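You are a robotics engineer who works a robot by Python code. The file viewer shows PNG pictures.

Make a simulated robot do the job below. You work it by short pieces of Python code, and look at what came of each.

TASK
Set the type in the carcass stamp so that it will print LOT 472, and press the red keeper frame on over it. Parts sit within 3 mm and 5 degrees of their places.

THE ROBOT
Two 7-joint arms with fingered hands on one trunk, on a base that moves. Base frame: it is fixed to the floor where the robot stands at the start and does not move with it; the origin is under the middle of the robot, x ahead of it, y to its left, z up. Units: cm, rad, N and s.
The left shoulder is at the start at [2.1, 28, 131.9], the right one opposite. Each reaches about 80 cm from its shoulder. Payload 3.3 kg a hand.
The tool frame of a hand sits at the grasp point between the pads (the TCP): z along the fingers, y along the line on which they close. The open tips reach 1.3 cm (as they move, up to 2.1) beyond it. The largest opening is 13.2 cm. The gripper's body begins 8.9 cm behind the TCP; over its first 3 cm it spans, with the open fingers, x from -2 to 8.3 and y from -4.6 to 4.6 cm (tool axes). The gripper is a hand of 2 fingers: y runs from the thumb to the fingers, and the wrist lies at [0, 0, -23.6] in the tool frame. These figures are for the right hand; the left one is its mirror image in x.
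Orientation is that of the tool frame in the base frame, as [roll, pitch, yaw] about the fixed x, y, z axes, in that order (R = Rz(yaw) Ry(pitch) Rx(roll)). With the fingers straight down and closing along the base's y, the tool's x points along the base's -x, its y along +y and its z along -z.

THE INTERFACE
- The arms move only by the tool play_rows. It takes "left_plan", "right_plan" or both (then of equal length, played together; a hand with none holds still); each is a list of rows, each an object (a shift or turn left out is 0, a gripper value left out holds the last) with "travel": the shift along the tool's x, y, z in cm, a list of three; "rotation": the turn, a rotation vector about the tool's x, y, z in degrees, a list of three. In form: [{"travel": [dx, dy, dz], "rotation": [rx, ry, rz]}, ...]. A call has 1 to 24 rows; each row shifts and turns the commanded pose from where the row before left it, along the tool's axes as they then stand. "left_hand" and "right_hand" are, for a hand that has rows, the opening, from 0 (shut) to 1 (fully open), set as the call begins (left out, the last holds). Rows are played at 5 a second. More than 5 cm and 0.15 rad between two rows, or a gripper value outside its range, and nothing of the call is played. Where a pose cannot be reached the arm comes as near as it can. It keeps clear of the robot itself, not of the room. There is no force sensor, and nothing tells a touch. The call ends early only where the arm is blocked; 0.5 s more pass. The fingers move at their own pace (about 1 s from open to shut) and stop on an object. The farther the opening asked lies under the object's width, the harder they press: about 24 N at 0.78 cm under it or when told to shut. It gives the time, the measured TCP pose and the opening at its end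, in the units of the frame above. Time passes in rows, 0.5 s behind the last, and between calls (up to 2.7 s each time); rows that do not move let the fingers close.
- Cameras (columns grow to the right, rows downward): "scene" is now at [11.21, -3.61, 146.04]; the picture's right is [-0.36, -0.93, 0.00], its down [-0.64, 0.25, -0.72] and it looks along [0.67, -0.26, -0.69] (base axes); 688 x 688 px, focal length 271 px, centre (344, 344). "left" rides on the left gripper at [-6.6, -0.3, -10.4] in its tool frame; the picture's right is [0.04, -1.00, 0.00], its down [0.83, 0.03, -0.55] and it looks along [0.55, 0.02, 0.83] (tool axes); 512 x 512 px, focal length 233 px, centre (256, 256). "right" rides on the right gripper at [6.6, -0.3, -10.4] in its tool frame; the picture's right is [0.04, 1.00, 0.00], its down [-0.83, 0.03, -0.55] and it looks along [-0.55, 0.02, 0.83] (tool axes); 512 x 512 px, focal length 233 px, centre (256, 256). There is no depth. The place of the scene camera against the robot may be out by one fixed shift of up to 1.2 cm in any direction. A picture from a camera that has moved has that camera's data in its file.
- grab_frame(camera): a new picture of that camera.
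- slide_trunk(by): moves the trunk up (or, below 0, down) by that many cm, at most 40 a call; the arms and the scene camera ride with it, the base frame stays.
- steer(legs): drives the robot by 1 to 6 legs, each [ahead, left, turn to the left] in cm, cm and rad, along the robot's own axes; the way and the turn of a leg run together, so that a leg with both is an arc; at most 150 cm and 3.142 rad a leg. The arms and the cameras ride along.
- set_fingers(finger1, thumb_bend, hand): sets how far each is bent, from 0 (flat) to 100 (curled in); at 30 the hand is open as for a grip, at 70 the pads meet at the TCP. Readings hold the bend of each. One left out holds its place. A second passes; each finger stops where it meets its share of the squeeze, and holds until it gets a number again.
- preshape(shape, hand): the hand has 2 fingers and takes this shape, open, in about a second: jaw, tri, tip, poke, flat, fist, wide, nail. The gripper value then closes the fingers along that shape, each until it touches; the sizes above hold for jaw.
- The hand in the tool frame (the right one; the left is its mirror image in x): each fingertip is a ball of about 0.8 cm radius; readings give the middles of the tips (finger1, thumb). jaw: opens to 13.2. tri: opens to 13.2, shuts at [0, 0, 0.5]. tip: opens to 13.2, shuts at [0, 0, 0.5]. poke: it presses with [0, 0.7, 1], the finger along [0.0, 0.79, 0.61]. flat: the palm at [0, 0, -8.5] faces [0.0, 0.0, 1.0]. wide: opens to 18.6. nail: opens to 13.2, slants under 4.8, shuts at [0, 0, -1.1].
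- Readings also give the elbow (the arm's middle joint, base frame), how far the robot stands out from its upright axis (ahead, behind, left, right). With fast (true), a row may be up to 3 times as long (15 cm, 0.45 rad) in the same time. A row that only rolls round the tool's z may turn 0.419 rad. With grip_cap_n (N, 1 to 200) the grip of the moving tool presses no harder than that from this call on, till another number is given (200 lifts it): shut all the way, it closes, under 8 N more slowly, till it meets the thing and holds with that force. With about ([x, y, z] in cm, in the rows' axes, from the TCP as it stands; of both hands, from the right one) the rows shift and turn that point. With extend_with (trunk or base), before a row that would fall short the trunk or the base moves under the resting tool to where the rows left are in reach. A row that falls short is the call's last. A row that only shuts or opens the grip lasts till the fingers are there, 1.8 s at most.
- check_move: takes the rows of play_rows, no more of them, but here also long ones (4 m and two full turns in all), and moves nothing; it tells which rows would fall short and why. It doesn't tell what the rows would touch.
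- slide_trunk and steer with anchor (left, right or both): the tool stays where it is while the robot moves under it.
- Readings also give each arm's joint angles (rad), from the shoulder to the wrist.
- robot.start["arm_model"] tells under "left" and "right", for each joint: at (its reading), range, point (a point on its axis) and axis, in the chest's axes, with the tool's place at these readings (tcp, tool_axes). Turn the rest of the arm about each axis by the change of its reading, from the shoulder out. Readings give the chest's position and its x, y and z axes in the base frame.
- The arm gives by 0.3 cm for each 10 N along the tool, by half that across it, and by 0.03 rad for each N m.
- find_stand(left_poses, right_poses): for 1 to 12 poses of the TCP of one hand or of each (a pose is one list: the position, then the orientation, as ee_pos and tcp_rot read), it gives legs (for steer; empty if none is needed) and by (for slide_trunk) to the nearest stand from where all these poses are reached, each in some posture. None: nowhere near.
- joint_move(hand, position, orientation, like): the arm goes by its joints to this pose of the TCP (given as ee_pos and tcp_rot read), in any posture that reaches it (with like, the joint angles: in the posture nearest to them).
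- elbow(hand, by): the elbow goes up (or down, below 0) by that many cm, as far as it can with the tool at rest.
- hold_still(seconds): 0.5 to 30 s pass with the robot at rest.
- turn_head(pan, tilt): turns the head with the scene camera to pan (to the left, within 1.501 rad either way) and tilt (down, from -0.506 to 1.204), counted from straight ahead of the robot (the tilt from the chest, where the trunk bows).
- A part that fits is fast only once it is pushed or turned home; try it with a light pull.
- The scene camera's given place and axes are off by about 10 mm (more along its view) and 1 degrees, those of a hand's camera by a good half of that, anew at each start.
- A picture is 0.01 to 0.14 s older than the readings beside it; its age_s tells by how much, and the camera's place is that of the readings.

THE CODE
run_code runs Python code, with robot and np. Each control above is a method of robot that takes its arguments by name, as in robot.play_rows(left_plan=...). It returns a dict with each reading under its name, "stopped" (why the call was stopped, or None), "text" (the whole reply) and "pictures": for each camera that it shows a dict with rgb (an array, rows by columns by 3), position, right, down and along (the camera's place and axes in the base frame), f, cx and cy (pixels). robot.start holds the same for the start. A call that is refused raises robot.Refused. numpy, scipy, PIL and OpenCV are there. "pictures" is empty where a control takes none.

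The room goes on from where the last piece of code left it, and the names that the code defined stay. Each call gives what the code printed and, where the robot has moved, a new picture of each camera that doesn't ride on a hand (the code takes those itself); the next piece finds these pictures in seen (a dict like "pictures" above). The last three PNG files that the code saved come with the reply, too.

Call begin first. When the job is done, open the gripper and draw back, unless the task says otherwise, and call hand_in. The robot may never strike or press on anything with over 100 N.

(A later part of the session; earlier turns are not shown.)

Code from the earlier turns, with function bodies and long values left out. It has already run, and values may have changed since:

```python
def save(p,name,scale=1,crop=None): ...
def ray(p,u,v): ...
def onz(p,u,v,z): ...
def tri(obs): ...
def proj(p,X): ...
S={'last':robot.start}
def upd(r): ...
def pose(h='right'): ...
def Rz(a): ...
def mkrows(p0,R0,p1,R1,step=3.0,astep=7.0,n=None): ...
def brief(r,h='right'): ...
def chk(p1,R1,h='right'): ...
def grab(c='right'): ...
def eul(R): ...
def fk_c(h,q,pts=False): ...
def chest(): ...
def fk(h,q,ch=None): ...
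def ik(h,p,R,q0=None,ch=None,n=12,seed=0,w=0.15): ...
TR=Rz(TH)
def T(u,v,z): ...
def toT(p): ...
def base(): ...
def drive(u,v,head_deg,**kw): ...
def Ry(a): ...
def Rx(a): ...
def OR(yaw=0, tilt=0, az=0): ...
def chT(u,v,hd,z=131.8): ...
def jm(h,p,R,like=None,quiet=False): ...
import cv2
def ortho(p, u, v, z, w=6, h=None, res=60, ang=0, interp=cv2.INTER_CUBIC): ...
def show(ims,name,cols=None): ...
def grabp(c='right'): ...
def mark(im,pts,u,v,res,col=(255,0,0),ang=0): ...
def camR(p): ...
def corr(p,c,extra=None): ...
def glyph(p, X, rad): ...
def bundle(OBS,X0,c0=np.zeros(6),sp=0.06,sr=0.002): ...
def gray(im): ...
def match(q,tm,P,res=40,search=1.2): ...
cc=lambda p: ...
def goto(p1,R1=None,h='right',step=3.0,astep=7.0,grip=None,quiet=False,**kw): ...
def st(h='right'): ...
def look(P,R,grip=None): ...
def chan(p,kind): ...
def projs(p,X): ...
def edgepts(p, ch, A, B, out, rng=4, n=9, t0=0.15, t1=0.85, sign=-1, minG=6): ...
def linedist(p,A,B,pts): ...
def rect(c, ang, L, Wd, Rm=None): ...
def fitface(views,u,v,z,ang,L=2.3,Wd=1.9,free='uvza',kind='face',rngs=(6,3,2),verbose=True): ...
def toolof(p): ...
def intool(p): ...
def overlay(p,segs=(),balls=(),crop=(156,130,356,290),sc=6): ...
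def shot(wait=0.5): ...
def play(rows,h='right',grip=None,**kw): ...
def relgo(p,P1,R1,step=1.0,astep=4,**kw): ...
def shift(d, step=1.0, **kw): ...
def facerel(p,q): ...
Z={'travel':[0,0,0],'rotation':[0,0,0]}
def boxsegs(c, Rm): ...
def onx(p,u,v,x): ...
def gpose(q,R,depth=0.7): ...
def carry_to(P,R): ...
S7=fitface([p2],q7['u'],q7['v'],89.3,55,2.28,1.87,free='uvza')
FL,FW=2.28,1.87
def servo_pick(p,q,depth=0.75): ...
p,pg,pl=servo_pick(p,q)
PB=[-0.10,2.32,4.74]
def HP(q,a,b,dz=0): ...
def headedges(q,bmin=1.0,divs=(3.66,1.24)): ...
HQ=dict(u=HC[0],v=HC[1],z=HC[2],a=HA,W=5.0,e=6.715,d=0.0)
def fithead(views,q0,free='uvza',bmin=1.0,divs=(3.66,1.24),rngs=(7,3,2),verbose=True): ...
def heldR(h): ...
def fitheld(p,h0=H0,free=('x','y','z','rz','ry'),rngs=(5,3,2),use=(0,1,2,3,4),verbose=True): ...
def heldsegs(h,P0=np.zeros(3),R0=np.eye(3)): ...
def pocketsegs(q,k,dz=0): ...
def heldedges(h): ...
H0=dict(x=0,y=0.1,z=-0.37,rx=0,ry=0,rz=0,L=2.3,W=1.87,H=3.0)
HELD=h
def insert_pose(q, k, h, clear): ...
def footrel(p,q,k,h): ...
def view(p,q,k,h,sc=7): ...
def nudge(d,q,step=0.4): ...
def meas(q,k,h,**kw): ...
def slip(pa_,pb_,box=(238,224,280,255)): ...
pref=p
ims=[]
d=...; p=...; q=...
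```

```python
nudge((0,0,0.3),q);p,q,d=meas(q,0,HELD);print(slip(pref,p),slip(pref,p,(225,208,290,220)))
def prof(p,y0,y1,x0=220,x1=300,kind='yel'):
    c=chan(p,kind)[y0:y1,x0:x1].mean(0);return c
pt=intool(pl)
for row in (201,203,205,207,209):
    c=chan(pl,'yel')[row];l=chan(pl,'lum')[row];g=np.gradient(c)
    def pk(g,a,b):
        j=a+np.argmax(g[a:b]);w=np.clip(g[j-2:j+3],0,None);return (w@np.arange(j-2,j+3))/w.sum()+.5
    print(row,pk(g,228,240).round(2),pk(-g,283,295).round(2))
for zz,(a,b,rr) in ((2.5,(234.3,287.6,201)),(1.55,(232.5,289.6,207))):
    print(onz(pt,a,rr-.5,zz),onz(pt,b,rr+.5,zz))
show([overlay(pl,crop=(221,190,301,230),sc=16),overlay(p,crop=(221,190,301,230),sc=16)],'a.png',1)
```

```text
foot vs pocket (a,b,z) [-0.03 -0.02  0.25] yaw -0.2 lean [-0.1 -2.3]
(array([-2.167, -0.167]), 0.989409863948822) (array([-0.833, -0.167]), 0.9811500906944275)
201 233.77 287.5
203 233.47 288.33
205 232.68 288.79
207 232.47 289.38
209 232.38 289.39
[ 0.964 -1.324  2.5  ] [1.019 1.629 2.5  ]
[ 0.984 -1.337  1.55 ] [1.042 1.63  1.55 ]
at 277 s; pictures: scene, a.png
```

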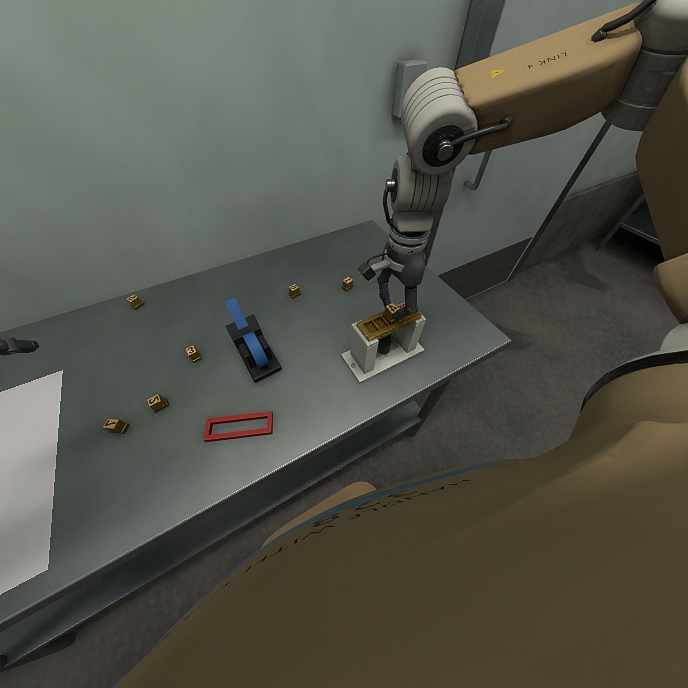

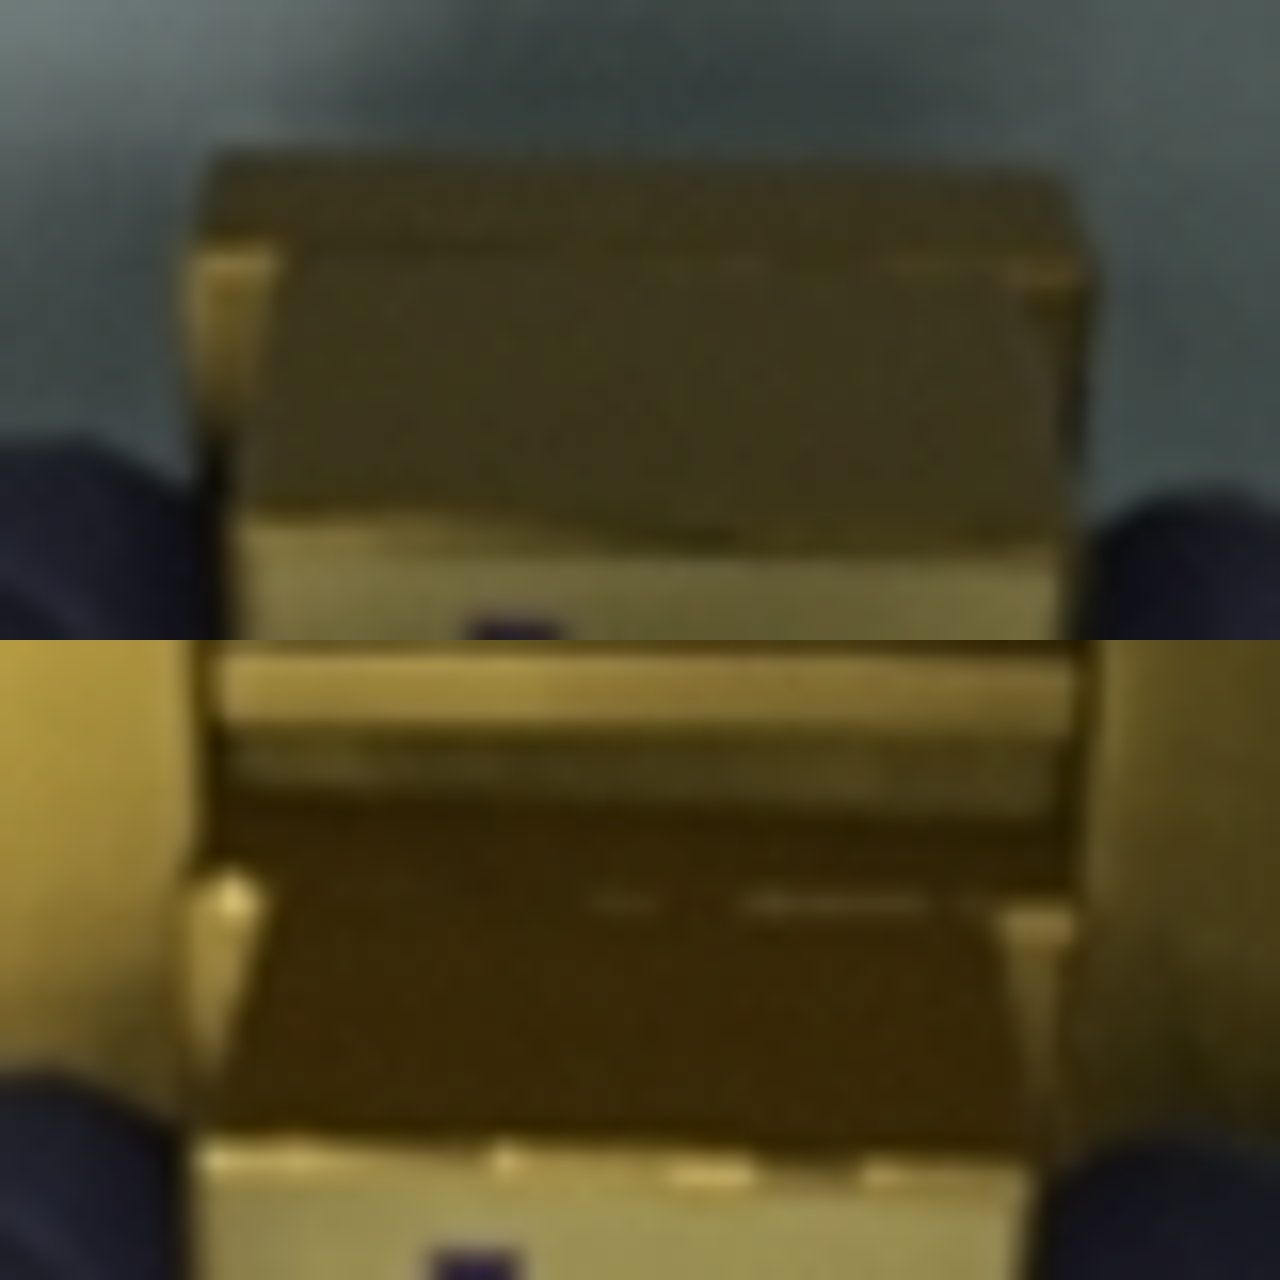

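```python
P0,R0=toolof(p);pt=intool(p)
print('rim corners in tool');[print(np.round(R0.T@(a-P0),3)) for a,b,_ in pocketsegs(q,0)]
zr=(R0.T@(HP(q,0,1.0)-P0))[2]
lum=chan(p,'lum')
def dip(c,a,b):
    j=a+np.argmin(c[a:b]);return j+.5+.5*(c[j-1]-c[j+1])/(c[j-1]-2*c[j]+c[j+1])
for row in (72,76,80,143,144,192,193,194):
    c=lum[row];pa_=projs(p,HP(q,-1.56,1.1));
    ys=[]
    for s in(-1,1):
        bs=np.linspace(0,6.7,200);uv=projs(p,np.array([HP(q,s*1.56,b) for b in bs]));j=np.argmin(abs(uv[:,1]-row-.5));x=int(uv[j,0])
        xx=dip(c,x-3,x+4);X_=onz(p,xx,row+.5,q['z']);ys.append((TR@Rz(q['a'])).T@(X_-HP(q,0,0)))
    print(row,np.round(ys[0][:2],3),np.round(ys[1][:2],3))
for col in (240,250,270,282):
    c=lum[:,col-1:col+2].mean(1);g=np.gradient(c)
    out=[]
    for sg,a,b in((1,187,194),(-1,193,199),(-1,198,205)):
        j=a+np.argmax(sg*g[a:b]);w=np.clip(sg*g[j-1:j+2],0,None);out.append((w@np.arange(j-1,j+2))/w.sum()+.5)
    print(col,np.round(out,2),'divider x',np.round([onz(pt,col,o,zr)[0] for o in out[:2]],3),'foot x',np.round([onz(pt,col,out[2],z)[0] for z in(2.4,2.63,2.8)],3))
```

```text
rim corners in tool
[1.194 1.738 2.876]
[-0.956  1.771  2.88 ]
[-1.004 -1.338  2.876]
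[ 1.146 -1.371  2.873]
72 [-1.568  6.418] [1.545 6.478]
76 [-1.569  6.28 ] [1.552 6.34 ]
80 [-1.546  6.14 ] [1.541 6.2  ]
143 [-1.554  3.612] [1.508 3.675]
144 [-1.556  3.567] [1.53 3.63]
192 [-1.569  1.12 ] [1.53  1.188]
193 [-1.567  1.063] [1.525 1.131]
194 [-1.558  1.006] [1.523 1.073]
240 [190.39 195.1  199.21] divider x [1.423 1.155] foot x [1.086 1.003 0.943]
250 [190.38 195.26 199.4 ] divider x [1.444 1.167] foot x [1.096 1.014 0.953]
270 [190.55 195.3  200.33] divider x [1.476 1.207] foot x [1.084 1.002 0.941]
282 [191.13 195.5  200.78] divider x [1.469 1.221] foot x [1.084 1.002 0.941]
at 277 s; pictures: none, as the robot has not moved
```

```python
play([{'travel':[0.08,0.01,0],'rotation':[0,0,-0.5]}]);p,q,d=meas(q,0,HELD);pref=p;ims=[overlay(p,crop=(211,180,301,265),sc=4)]
for i in range(4):
    nudge((0,0,-0.15),q);p,q,d=meas(q,0,HELD);s,mx=slip(pref,p);print('   slip px',s,round(mx,2),'gap',S['last']['right_finger_gap'])
    ims.append(overlay(p,crop=(211,180,301,265),sc=4))
    if np.abs(s).max()>0.7: break
show(ims,'a.png',3)
```

```text
foot vs pocket (a,b,z) [0.02 0.01 0.27] yaw 0.4 lean [ 0.  -2.2]
foot vs pocket (a,b,z) [0.05 0.04 0.09] yaw 0.3 lean [-0.1 -2.2]
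   slip px [0. 0.] 1.0 gap 1.82
foot vs pocket (a,b,z) [ 0.02  0.12 -0.07] yaw 0.4 lean [ 0.  -2.2]
   slip px [0. 0.] 1.0 gap 1.82
foot vs pocket (a,b,z) [ 0.06  0.14 -0.16] yaw 0.3 lean [-0.1 -2.3]
   slip px [0. 0.] 1.0 gap 1.82
foot vs pocket (a,b,z) [-0.03  0.11 -0.33] yaw 0.4 lean [-0.1 -2.2]
   slip px [ 0.    -0.333] 0.99 gap 1.82
at 282 s; pictures: scene, a.png
```

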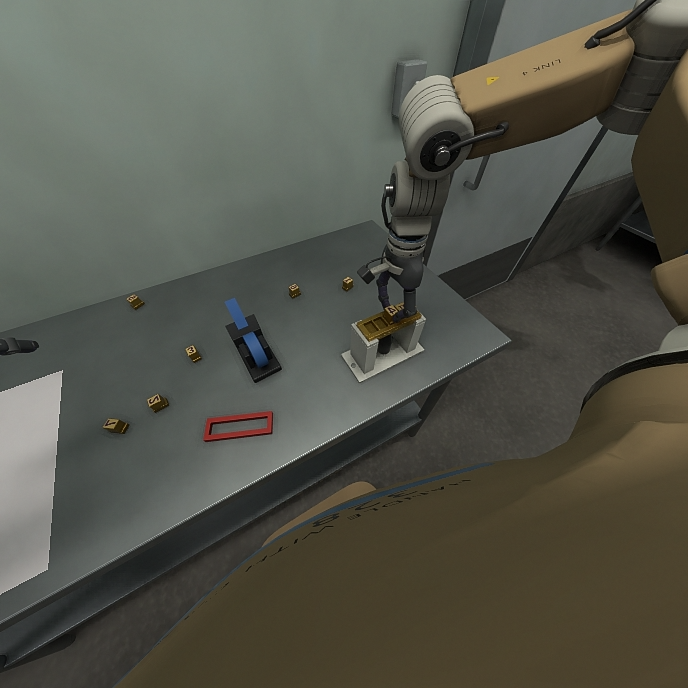

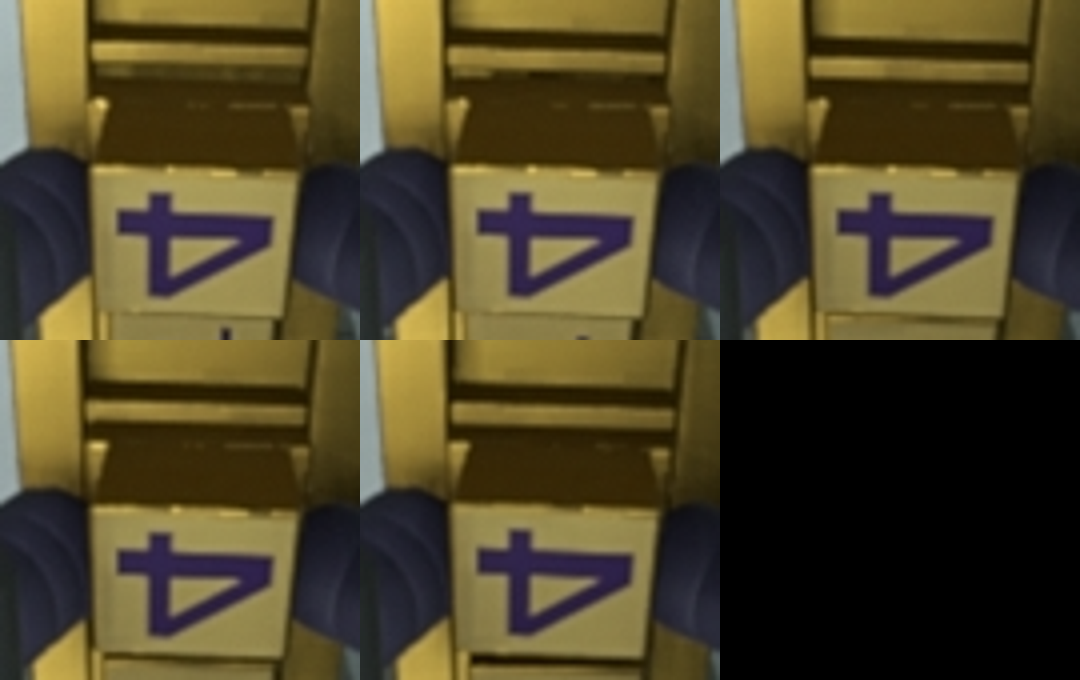

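```python
ims=[]
for i in range(5):
    nudge((float(np.clip(0.02-d[0],-.05,.05)),float(np.clip(0.08-d[1],-.05,.05)),-0.15),q);p,q,d=meas(q,0,HELD);s,mx=slip(pref,p);print('   slip px',s,round(mx,2),'gap',S['last']['right_finger_gap'])
    ims.append(overlay(p,crop=(211,180,301,285),sc=4))
    if np.abs(s).max()>0.7 or d[2]<-0.95: break
show(ims,'a.png',3)
```

```text
foot vs pocket (a,b,z) [ 0.02  0.06 -0.53] yaw 0.3 lean [-0.1 -2.2]
   slip px [1.5 0. ] 1.0 gap 1.77
at 283 s; pictures: scene, a.png
```

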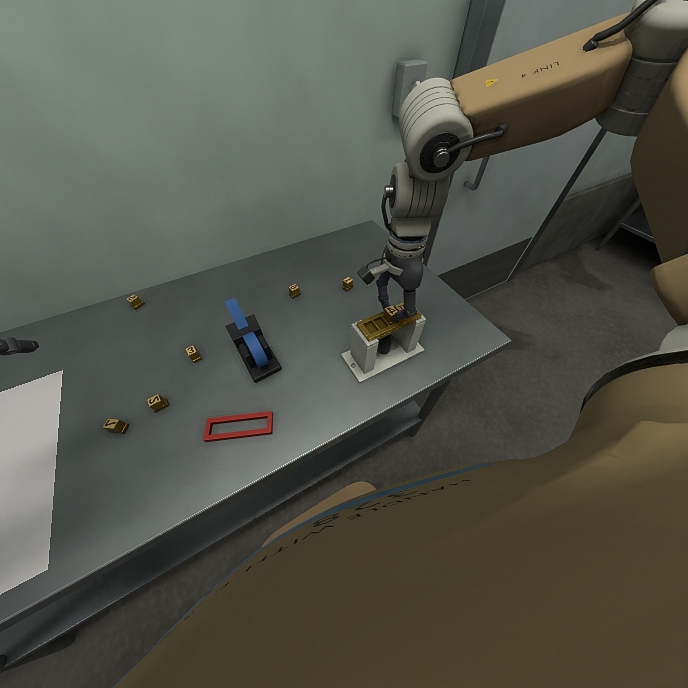

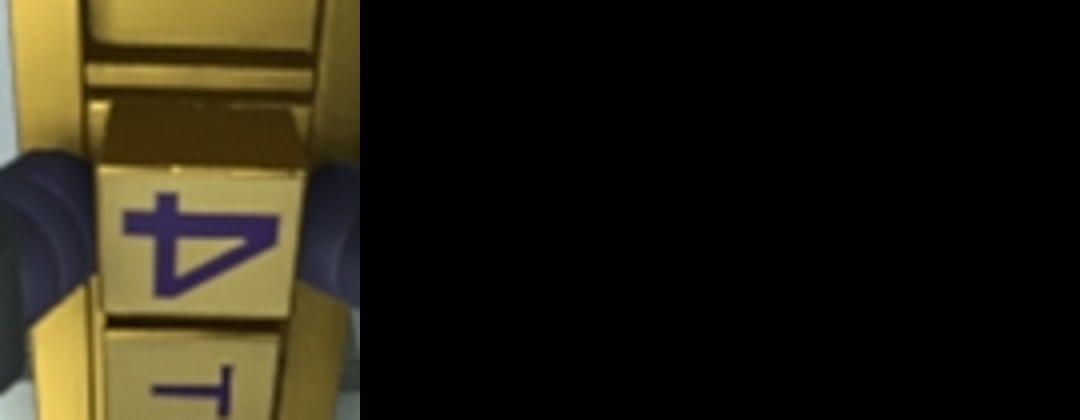

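```python
ims=[];pref=p
for i in range(4):
    nudge((float(np.clip(0.02-d[0],-.05,.05)),float(np.clip(0.07-d[1],-.05,.05)),-0.15),q);p,q,d=meas(q,0,HELD);s,mx=slip(pref,p);print('   slip px',s,round(mx,2),'gap',S['last']['right_finger_gap'])
    ims.append(overlay(p,crop=(211,180,301,295),sc=4))
    if abs(s[1])>0.7 or d[2]<-0.95: break
show(ims,'a.png')
```

```text
foot vs pocket (a,b,z) [ 0.05  0.02 -0.68] yaw 0.3 lean [-0.  -2.3]
   slip px [0. 0.] 1.0 gap 1.77
foot vs pocket (a,b,z) [ 0.    0.08 -0.85] yaw 0.3 lean [-0.  -2.2]
   slip px [ 0.    -0.167] 1.0 gap 1.77
foot vs pocket (a,b,z) [ 0.04  0.04 -1.01] yaw 0.4 lean [-0.  -2.3]
   slip px [0. 0.] 1.0 gap 1.77
at 286 s; pictures: scene, a.png
```

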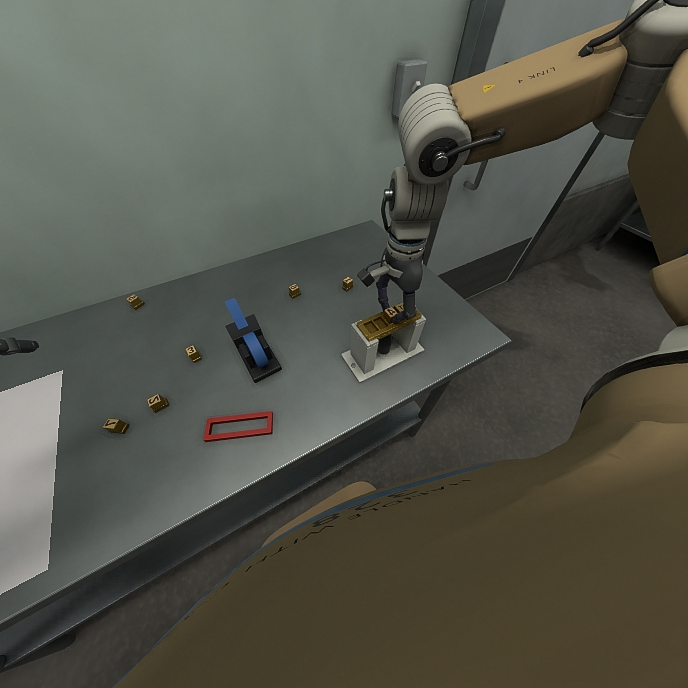

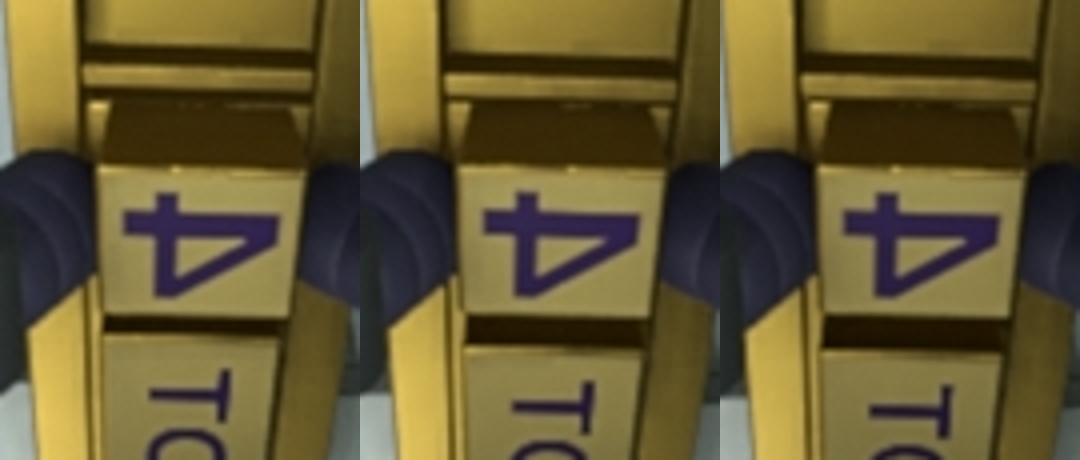

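```python
nudge((0,0,-0.1),q);p,q,d=meas(q,0,HELD);print(slip(pref,p))
play([Z],grip=0.27);p1_=shot();print(slip(pref,p1_))
nudge((0,0,4),q,step=1);p2=shot()
q=fithead([p2],q,bmin=1.2,divs=(3.66,))
c=toT(HP(q,0,PB[0],2.1));f=fitface([p2],*c,q['a'],2.3,1.9,free='uvza')
c=toT(HP(q,0,-3.66,2.1));f=fitface([p2],*c,q['a'],2.3,4.02,free='uvza')
show([overlay(x,crop=(196,130,316,300),sc=4) for x in (p,p1_,p2)],'a.png')
```

```text
foot vs pocket (a,b,z) [ 0.01  0.07 -1.04] yaw 0.3 lean [-0.  -2.3]
(array([0.333, 0.333]), 0.9936964511871338)
(array([-0.333,  1.667]), 0.9923525452613831)
{'u': 44.431, 'v': -78.111, 'z': 99.019, 'a': -0.12, 'W': 4.96, 'e': 6.72, 'd': 0.0} rms 0.14 n [14, 14, 8, 8]
{'u': 44.38, 'v': -77.95, 'z': 101.54, 'a': 1.44, 'L': 2.3, 'W': 1.9} rms 0.60 n 36
{'u': 44.3, 'v': -81.67, 'z': 101.11, 'a': -0.82, 'L': 2.3, 'W': 4.02} rms 0.80 n 36
at 290 s; pictures: scene, a.png
```

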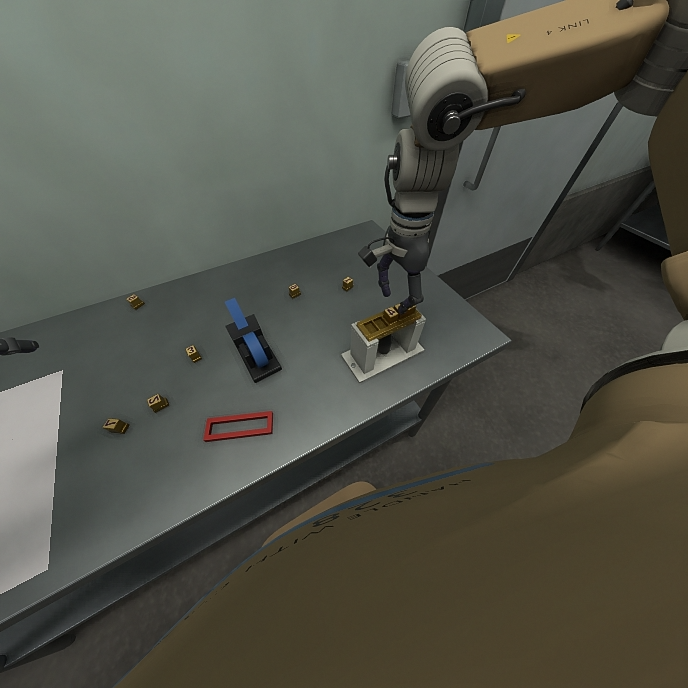

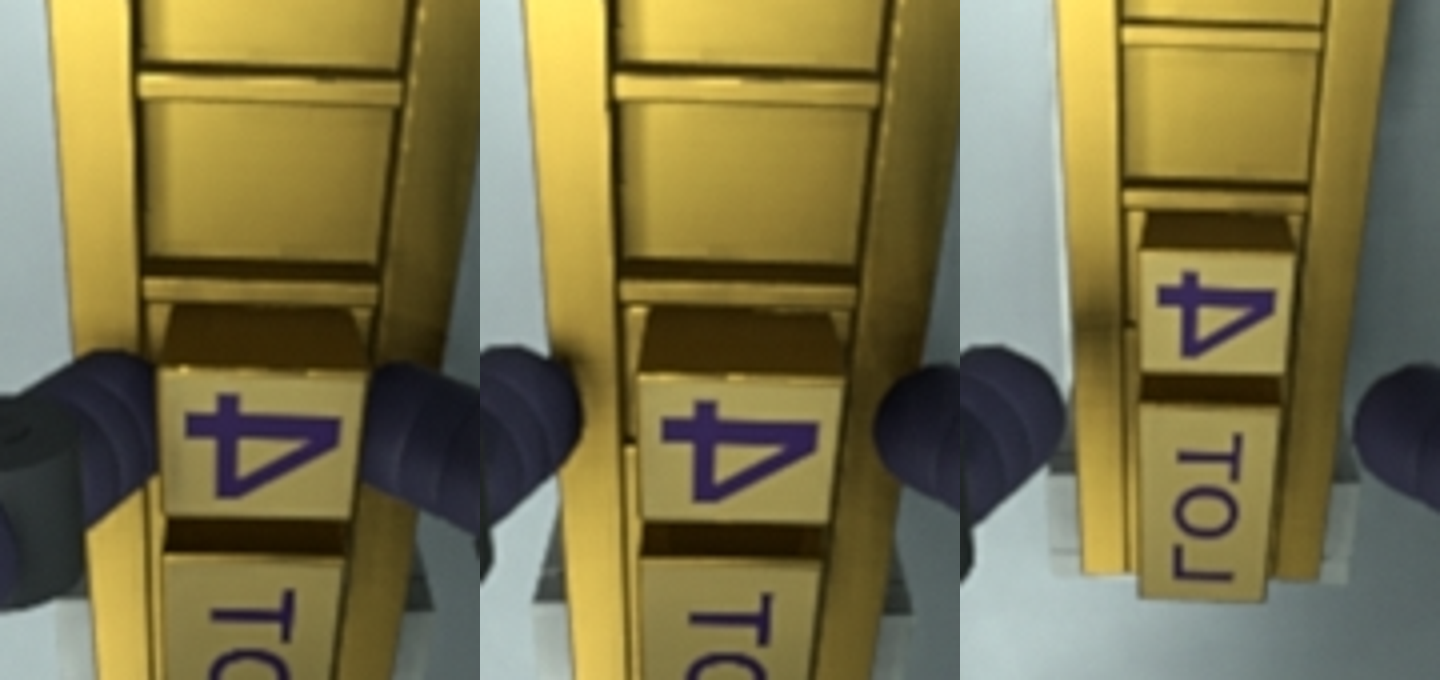

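```python
nudge((0,0,3),q,step=1.5)
goto(T(43,-78,107.5),OR(0,20));p=shot()
q=fithead([p],q,bmin=1.2,divs=(),free='uva')
show([ortho(p,q['u'],q['v'],q['z']+2.12,w=16,h=8,res=80,ang=q['a'])],'a.png')
goto(T(48,-70,108),OR(-35,0))
r=drive(6,0,0);st()
R=OR(S7['a']-90,0)
goto(T(S7['u'],S7['v'],100),R,grip=0.28)
goto(T(S7['u'],S7['v'],93),R);p=shot()
q7=fitface([p],S7['u'],S7['v'],89.0,S7['a'],FL,FW,free='uvza',rngs=(12,6,3,2));facerel(p,q7)
show([overlay(p,[(a,b) for a,b,_ in rect(T(q7['u'],q7['v'],q7['z']),q7['a'],FL,FW)],crop=(126,130,386,300),sc=4)],'b.png')
```

```text
t 294.4 right T [ 43.02 -77.82 107.61] yaw 0.1 z [ 0.336 -0.001 -0.942] gap 3.4 q [ 2.31  0.89 -2.18  2.37 -1.19 -0.04  1.4 ]
{'u': 44.424, 'v': -77.983, 'z': 99.019, 'a': -0.156, 'W': 4.96, 'e': 6.72, 'd': 0.0} rms 0.30 n [14, 14, 8]
t 297.0 right T [ 48.08 -69.8  108.03] yaw -34.7 z [ 0.005 -0.003 -1.   ] gap 3.4 q [ 2.13  0.44 -2.1   1.7  -1.23  0.44  1.82]
stop None base [6.468 0.662 0.   ] 0.09583221680982668
t 299.9 right T [ 48.05 -23.4  108.13] yaw -34.9 z [ 0.006 -0.001 -1.   ] gap 3.4 q [ 2.13  0.44 -2.1   1.7  -1.23  0.44  1.82]
t 301.3 right T [ 55.26 -19.41 100.09] yaw -34.9 z [ 0.004 -0.002 -1.   ] gap 3.56 q [ 1.86  0.15 -2.21  1.16 -1.12  0.48  1.65]
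t 302.4 right T [ 55.5  -19.66  92.97] yaw -34.7 z [ 0.001 -0.005 -1.   ] gap 3.56 q [ 1.69  0.11 -2.25  1.03 -1.03  0.42  1.61]
{'u': 55.33, 'v': -19.54, 'z': 88.93, 'a': 54.98, 'L': 2.28, 'W': 1.87} rms 0.23 n 36
face in tool [ 0.08 -0.11  4.  ] up dir in tool [-0.003  1.    -0.002] tool [ 55.48 -19.5   92.93]
at 303 s; pictures: scene, a.png, b.png
```

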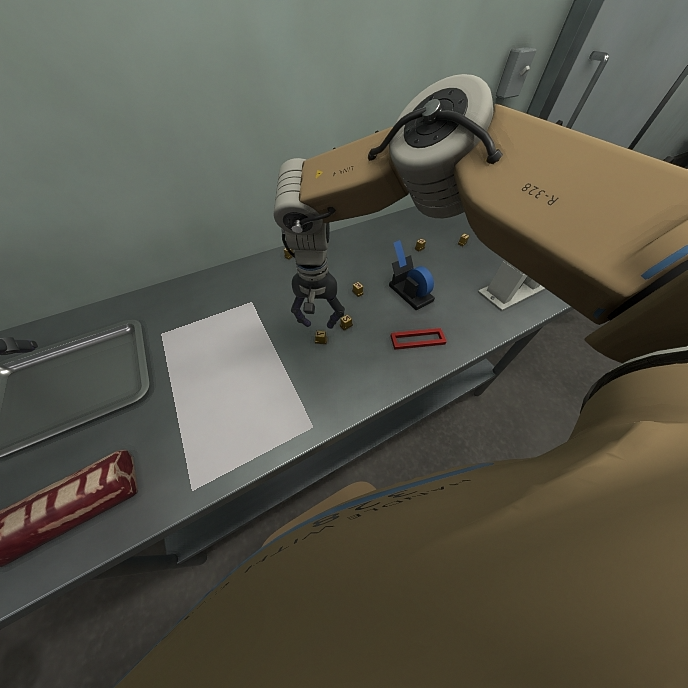

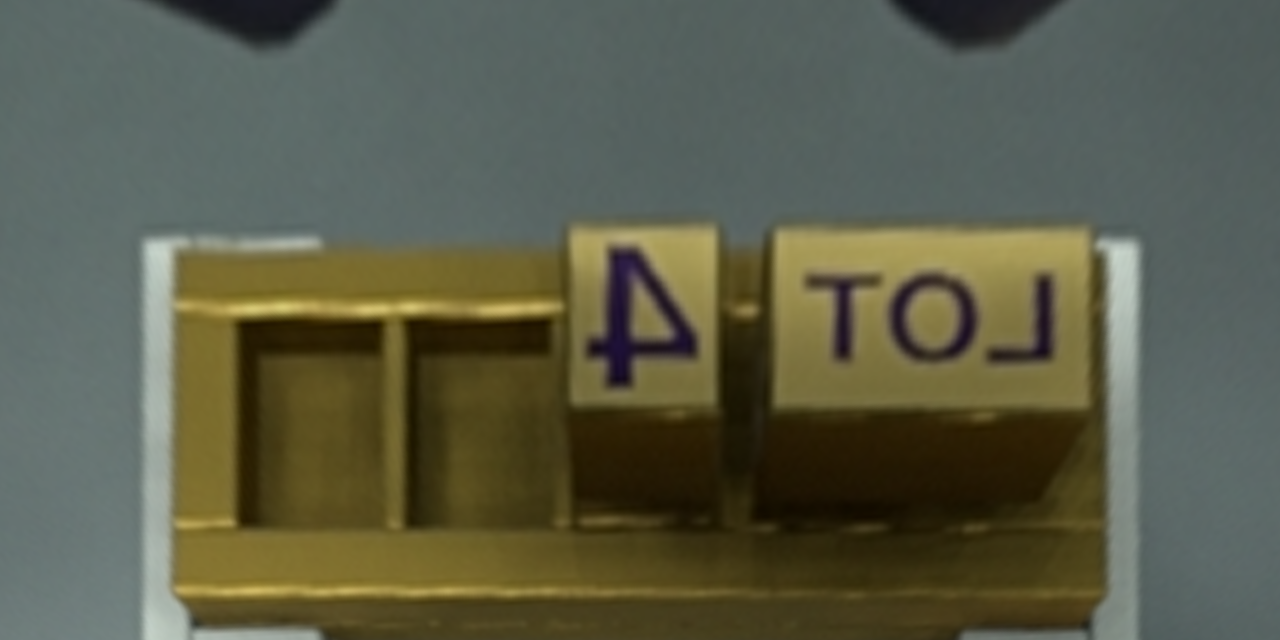

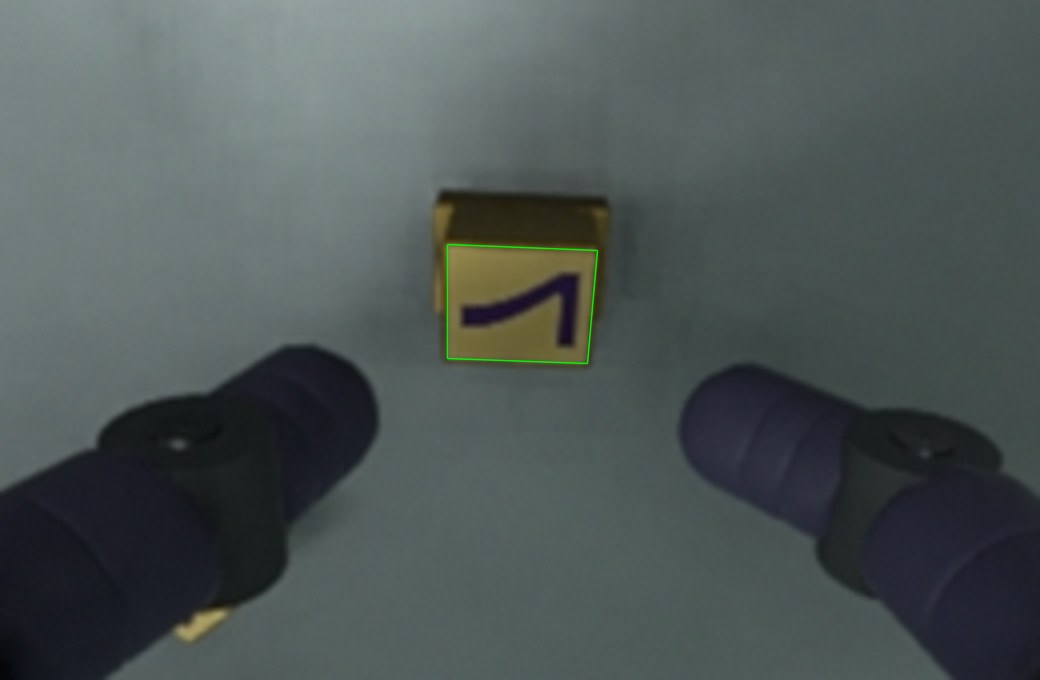

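```python
p,pg,pl=servo_pick(p,q7)
h=fitheld(pl,H0,free=('x','y','z','rz'),use=(0,1,2,4))
h=fitheld(pl,H0,free=('x','y','L','rz','ry'),use=(0,1,2,4))
def footsides(pl):
    out=[]
    for row in range(195,214):
        g=np.gradient(chan(pl,'yel')[row])
        def pk(g,a,b):
            j=a+np.argmax(g[a:b]);w=np.clip(g[j-2:j+3],0,None);return (w@np.arange(j-2,j+3))/max(w.sum(),1e-6)+.5,g[j]
        (l,gl),(r_,gr)=pk(g,222,245),pk(-g,275,298)
        if gl>5 and gr>5: out.append((row,round(l,2),round(r_,2)))
    return out
print(footsides(pl))
show([overlay(intool(pl),heldsegs(h),crop=(206,180,306,270),sc=8)],'b.png')
```

```text
face in tool [-0.24 -0.08  1.12] up dir in tool [-0.023  1.    -0.002] tool [ 55.28 -19.47  90.03]
face in tool [-0.04 -0.09 -0.34] up dir in tool [0.025 1.    0.005] tool [ 55.41 -19.5   88.62]
1.92 [[0.01, 1.89, 0.45], [-0.06, -1.6, 0.54]]
1.92
{'x': 0.1, 'y': 0.18, 'z': -0.66, 'rx': 0.0, 'ry': 0.0, 'rz': -1.58, 'L': 2.3, 'W': 1.87, 'H': 3.0} rms 0.31 [11, 11, 11, 11]
{'x': -0.1, 'y': 0.19, 'z': -0.37, 'rx': 0.0, 'ry': 1.92, 'rz': -1.53, 'L': 2.4, 'W': 1.87, 'H': 3.0} rms 0.19 [11, 11, 11, 11]
[(203, np.float64(234.26), np.float64(288.11)), (204, np.float64(233.81), np.float64(288.32)), (205, np.float64(233.67), np.float64(288.65)), (206, np.float64(233.52), np.float64(289.26)), (207, np.float64(233.32), np.float64(289.36)), (208, np.float64(233.27), np.float64(289.4)), (209, np.float64(233.22), np.float64(289.39)), (210, np.float64(233.21), np.float64(289.37)), (211, np.float64(233.22), np.float64(289.4)), (212, np.float64(233.21), np.float64(289.23)), (213, np.float64(233.28), np.float64(288.99))]
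at 311 s; pictures: scene, a.png, b.png
```

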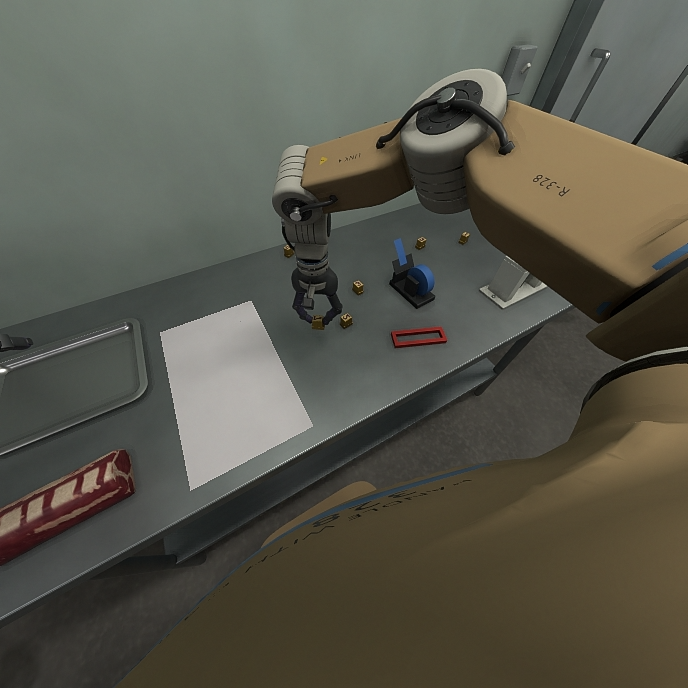

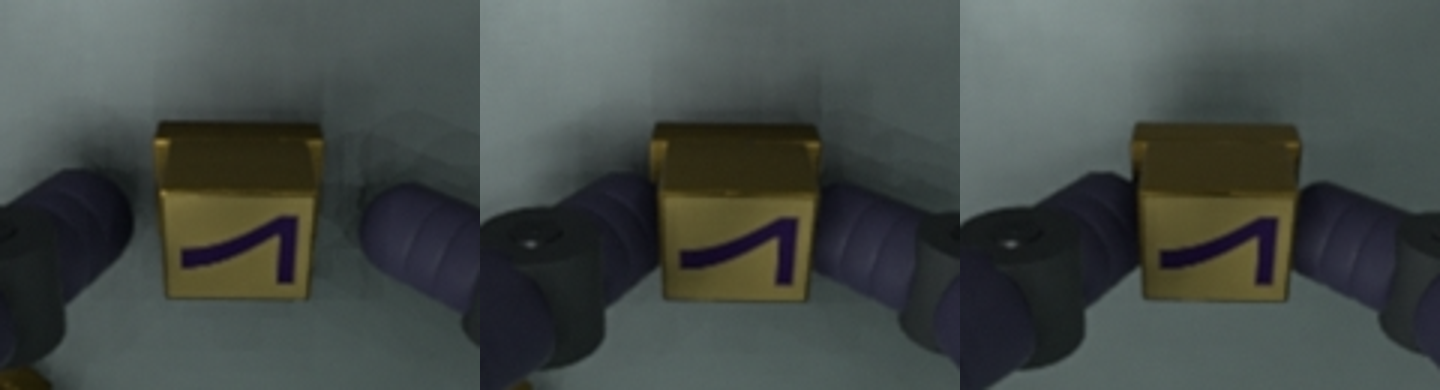

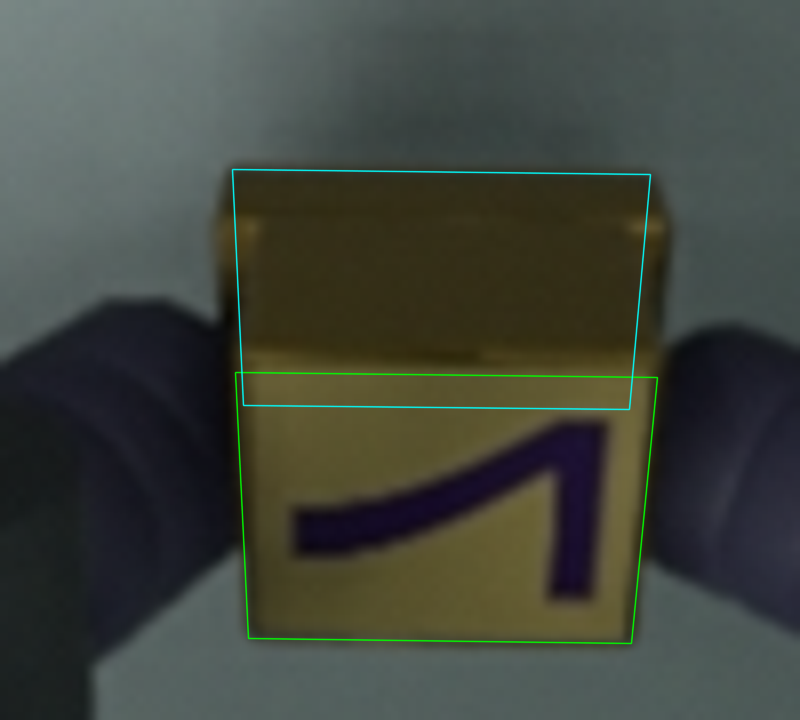

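```python
HELD=h
def headedges(q,bmin=1.0,divs=(3.66,1.24)):
    Rm=TR@Rz(q['a']);e1,e2=Rm[:,0],Rm[:,1];w=q['W']/2
    E_=[(HP(q,w,6.9),HP(q,w,bmin),e1,'yel'),(HP(q,-w,6.9),HP(q,-w,bmin),-e1,'yel'),(HP(q,2.6,q['e']),HP(q,-2.6,q['e']),e2,'yel')]
    E_+=[(HP(q,1.5,b+q['d']),HP(q,-1.5,b+q['d']),e2,'R') for b in divs]
    if q.get('far') is not None: E_+=[(HP(q,w,q['far']),HP(q,w,-6.7),e1,'yel'),(HP(q,-w,q['far']),HP(q,-w,-6.7),-e1,'yel')]
    return E_
def to_stamp(k):
    goto(T(46,-27,108),OR(-60,0))
    drive(6,-47,0)
    goto(T(44.5,-76.5+PB[k]*0.5,107),OR(-90,0));p=shot()
    q=fithead([p],dict(HQ,u=44.47,v=-78.0,z=99.03),bmin=2.0+PB[k]*0.5,divs=(3.66,),rngs=(10,5,3,2));footrel(p,q,k,HELD);return p,q
p,q=to_stamp(1)
P1,R1=insert_pose(q,1,HELD,2.8);relgo(p,P1+TR@[0,0.15,0],R1);p=shot()
q=fithead([p],dict(q,far=-3.5),bmin=2.8,divs=(3.66,));footrel(p,q,1,HELD)
P1,R1=insert_pose(q,1,HELD,0.7);relgo(p,P1+TR@[0,0.1,0],R1,step=0.6);p=shot()
q=fithead([p],dict(q,far=-2.5),bmin=3.5,divs=(3.66,));d=footrel(p,q,1,HELD);print(slip(pl,p))
def view(p,q,k,h,sc=5): 
    cr=(186,100,326,330)
    return [overlay(p,heldsegs(h,*toolof(p))+sum([pocketsegs(q,j) for j in range(k,3)],[])+[(e[0],e[1],(255,0,255)) for e in headedges(q,PB[k]+1.2,())],crop=cr,sc=sc),overlay(p,crop=cr,sc=sc)]
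show(view(p,q,1,HELD),'a.png')
```

```text
t 313.3 right T [ 45.96 -27.33 107.86] yaw -60.3 z [ 0.    -0.003 -1.   ] gap 1.92 q [ 2.17  0.57 -2.11  1.81 -1.27  0.43  2.22]
stop None base [  5.744 -47.635   0.   ] 0.21042377583599148
t 317.6 right T [ 44.31 -75.59 106.97] yaw -90.1 z [-0.005  0.002 -1.   ] gap 1.92 q [ 2.12  0.64 -2.04  1.87 -1.32  0.37  2.76]
{'u': 44.474, 'v': -78.108, 'z': 99.038, 'a': 0.093, 'W': 4.96, 'e': 6.72, 'd': 0.0} rms 0.11 n [14, 14, 8, 8]
foot vs pocket (a,b,z) [0.11 0.24 5.34] yaw 1.5 lean [ 0.1 -2.1]
{'u': 44.456, 'v': -78.11, 'z': 99.035, 'a': -0.215, 'W': 4.96, 'e': 6.72, 'd': 0.0, 'far': -3.5} rms 0.14 n [14, 14, 8, 8, 8, 8]
foot vs pocket (a,b,z) [0.1  0.13 2.74] yaw 0.4 lean [ 0.  -1.9]
{'u': 44.438, 'v': -78.066, 'z': 99.121, 'a': -0.352, 'W': 4.96, 'e': 6.72, 'd': 0.0, 'far': -2.5} rms 0.17 n [14, 14, 8, 8, 8, 8]
foot vs pocket (a,b,z) [-0.02  0.08  0.58] yaw -0.1 lean [-0.3 -1.5]
(array([-0.167, -0.167]), 0.9544267058372498)
at 321 s; pictures: scene, a.png
```

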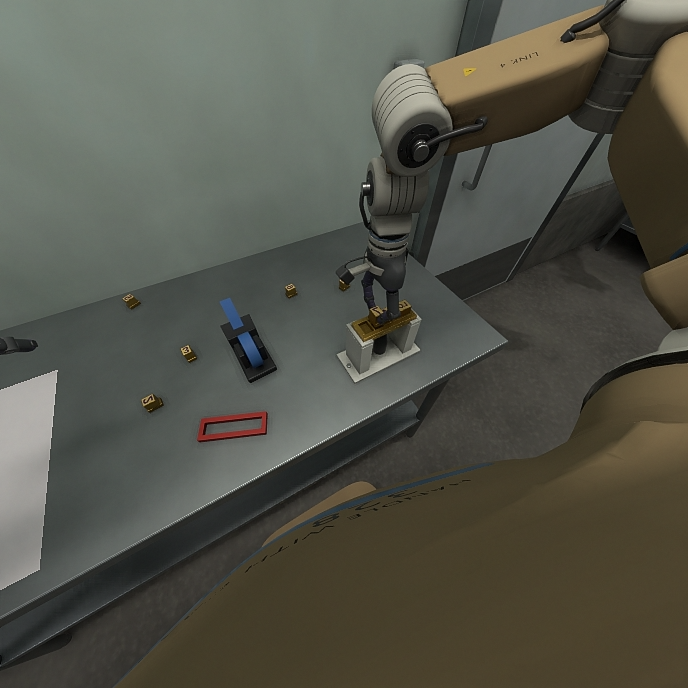

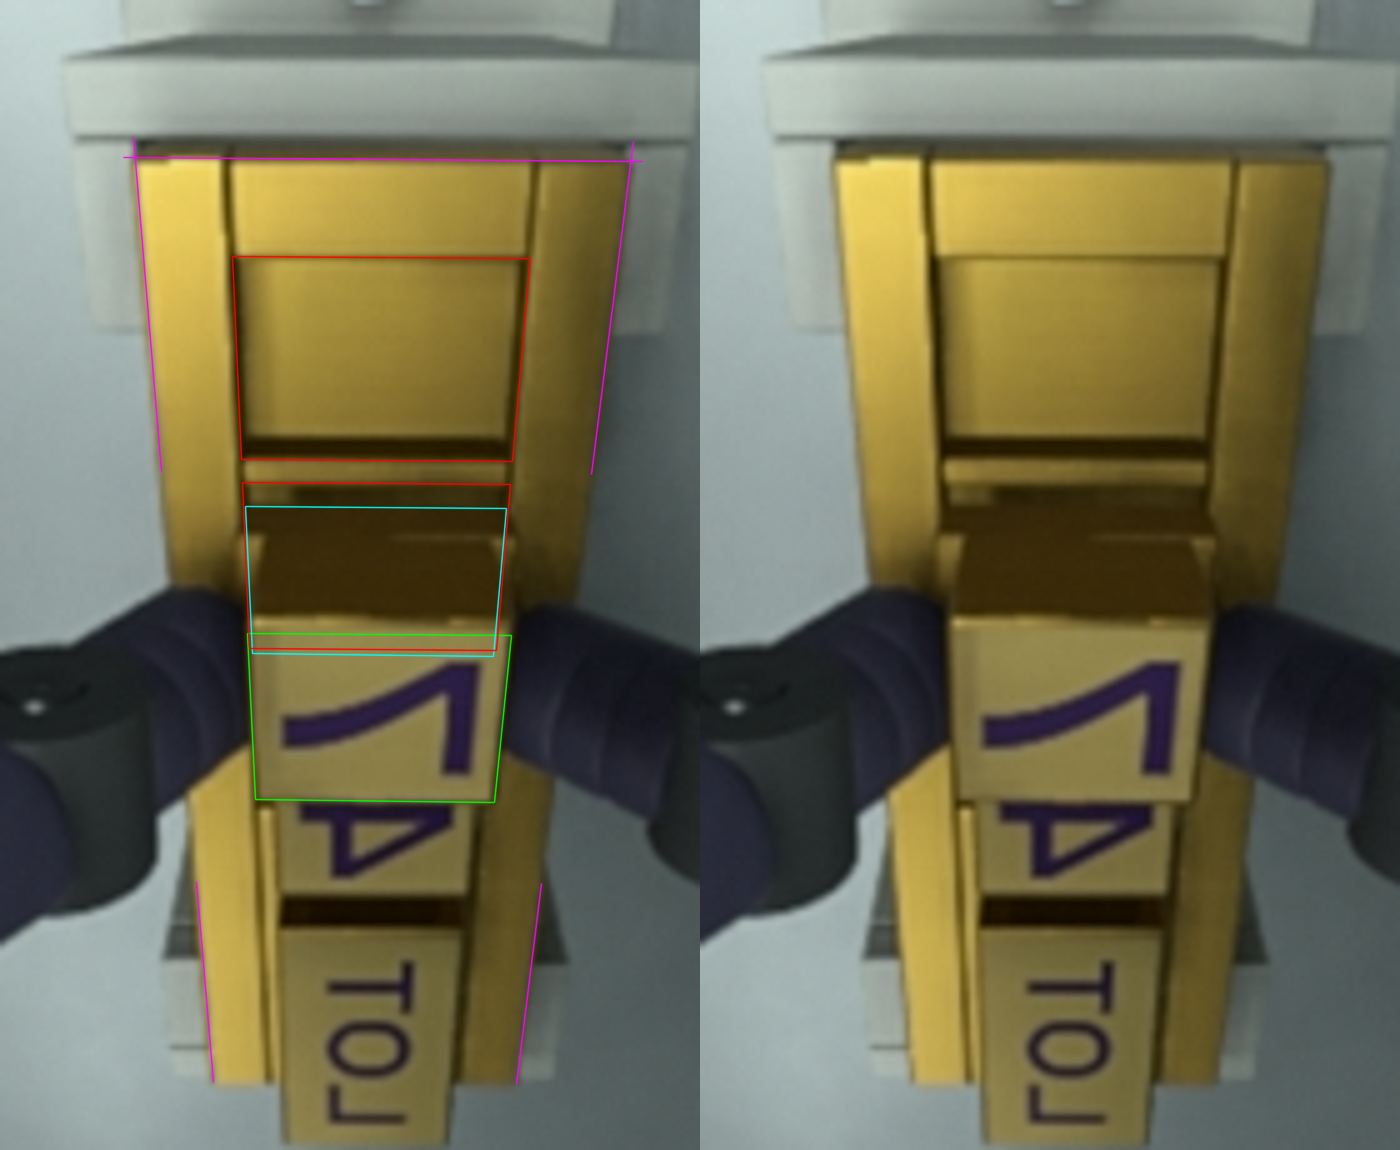

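```python
def descend(k,p,q,d,zs,tgt=(0.02,0.08),lim=1.0,mk=None):
    pref=p;ims=[]
    for z in zs:
        for it in range(3):
            e=np.array([tgt[0]-d[0],tgt[1]-d[1]])
            if -0.1<d[2]<0.35 and z<d[2]-0.05 and np.abs(e).max()>0.05 and it<2:
                nudge((0.8*e[0],0.8*e[1],0),q);p,q,d=meas(q,k,HELD,**mk);continue
            nudge((*np.clip(0.7*e,-.08,.08),float(np.clip(z-d[2],-0.35,0))),q);p,q,d=meas(q,k,HELD,**mk);break
        s,mx=slip(pref,p);print('   slip px',s,round(mx,2))
        ims.append(overlay(p,crop=(211,180,301,295),sc=3))
        if np.abs(s).max()>lim: break
    show(ims,'a.png',5);return p,q,d
MK1=dict(bmin=3.5,divs=(3.66,))
p,q,d=descend(1,p,q,d,[0.28,0.12,-0.05,-0.2,-0.4,-0.6,-0.8,-0.98],mk=MK1)
```

```text
foot vs pocket (a,b,z) [-0.02  0.03  0.32] yaw -0.1 lean [-0.4 -1.5]
   slip px [0. 0.] 1.0
foot vs pocket (a,b,z) [0.03 0.09 0.14] yaw -0.1 lean [-0.2 -1.6]
   slip px [0. 0.] 1.0
foot vs pocket (a,b,z) [-0.01  0.18 -0.03] yaw -0.1 lean [-0.3 -1.6]
   slip px [0. 0.] 1.0
foot vs pocket (a,b,z) [-0.05  0.04  0.  ] yaw -0.1 lean [-0.2 -1.5]
foot vs pocket (a,b,z) [ 0.09  0.13 -0.03] yaw -0.1 lean [-0.4 -1.5]
foot vs pocket (a,b,z) [ 0.08  0.06 -0.18] yaw -0.1 lean [-0.3 -1.6]
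   slip px [-0.5  0. ] 0.99
foot vs pocket (a,b,z) [-0.04  0.04 -0.35] yaw -0.1 lean [-0.3 -1.5]
   slip px [-0.333 -0.167] 0.99
foot vs pocket (a,b,z) [ 0.    0.07 -0.62] yaw -0.1 lean [-0.3 -1.6]
   slip px [-0.5 -0.5] 0.98
foot vs pocket (a,b,z) [ 0.06  0.08 -0.85] yaw -0.1 lean [-0.3 -1.5]
   slip px [-0.5 -0.5] 0.98
foot vs pocket (a,b,z) [ 0.03  0.11 -0.91] yaw -0.0 lean [-0.3 -1.5]
   slip px [-0.333 -0.833] 0.97
at 332 s; pictures: scene, a.png
```

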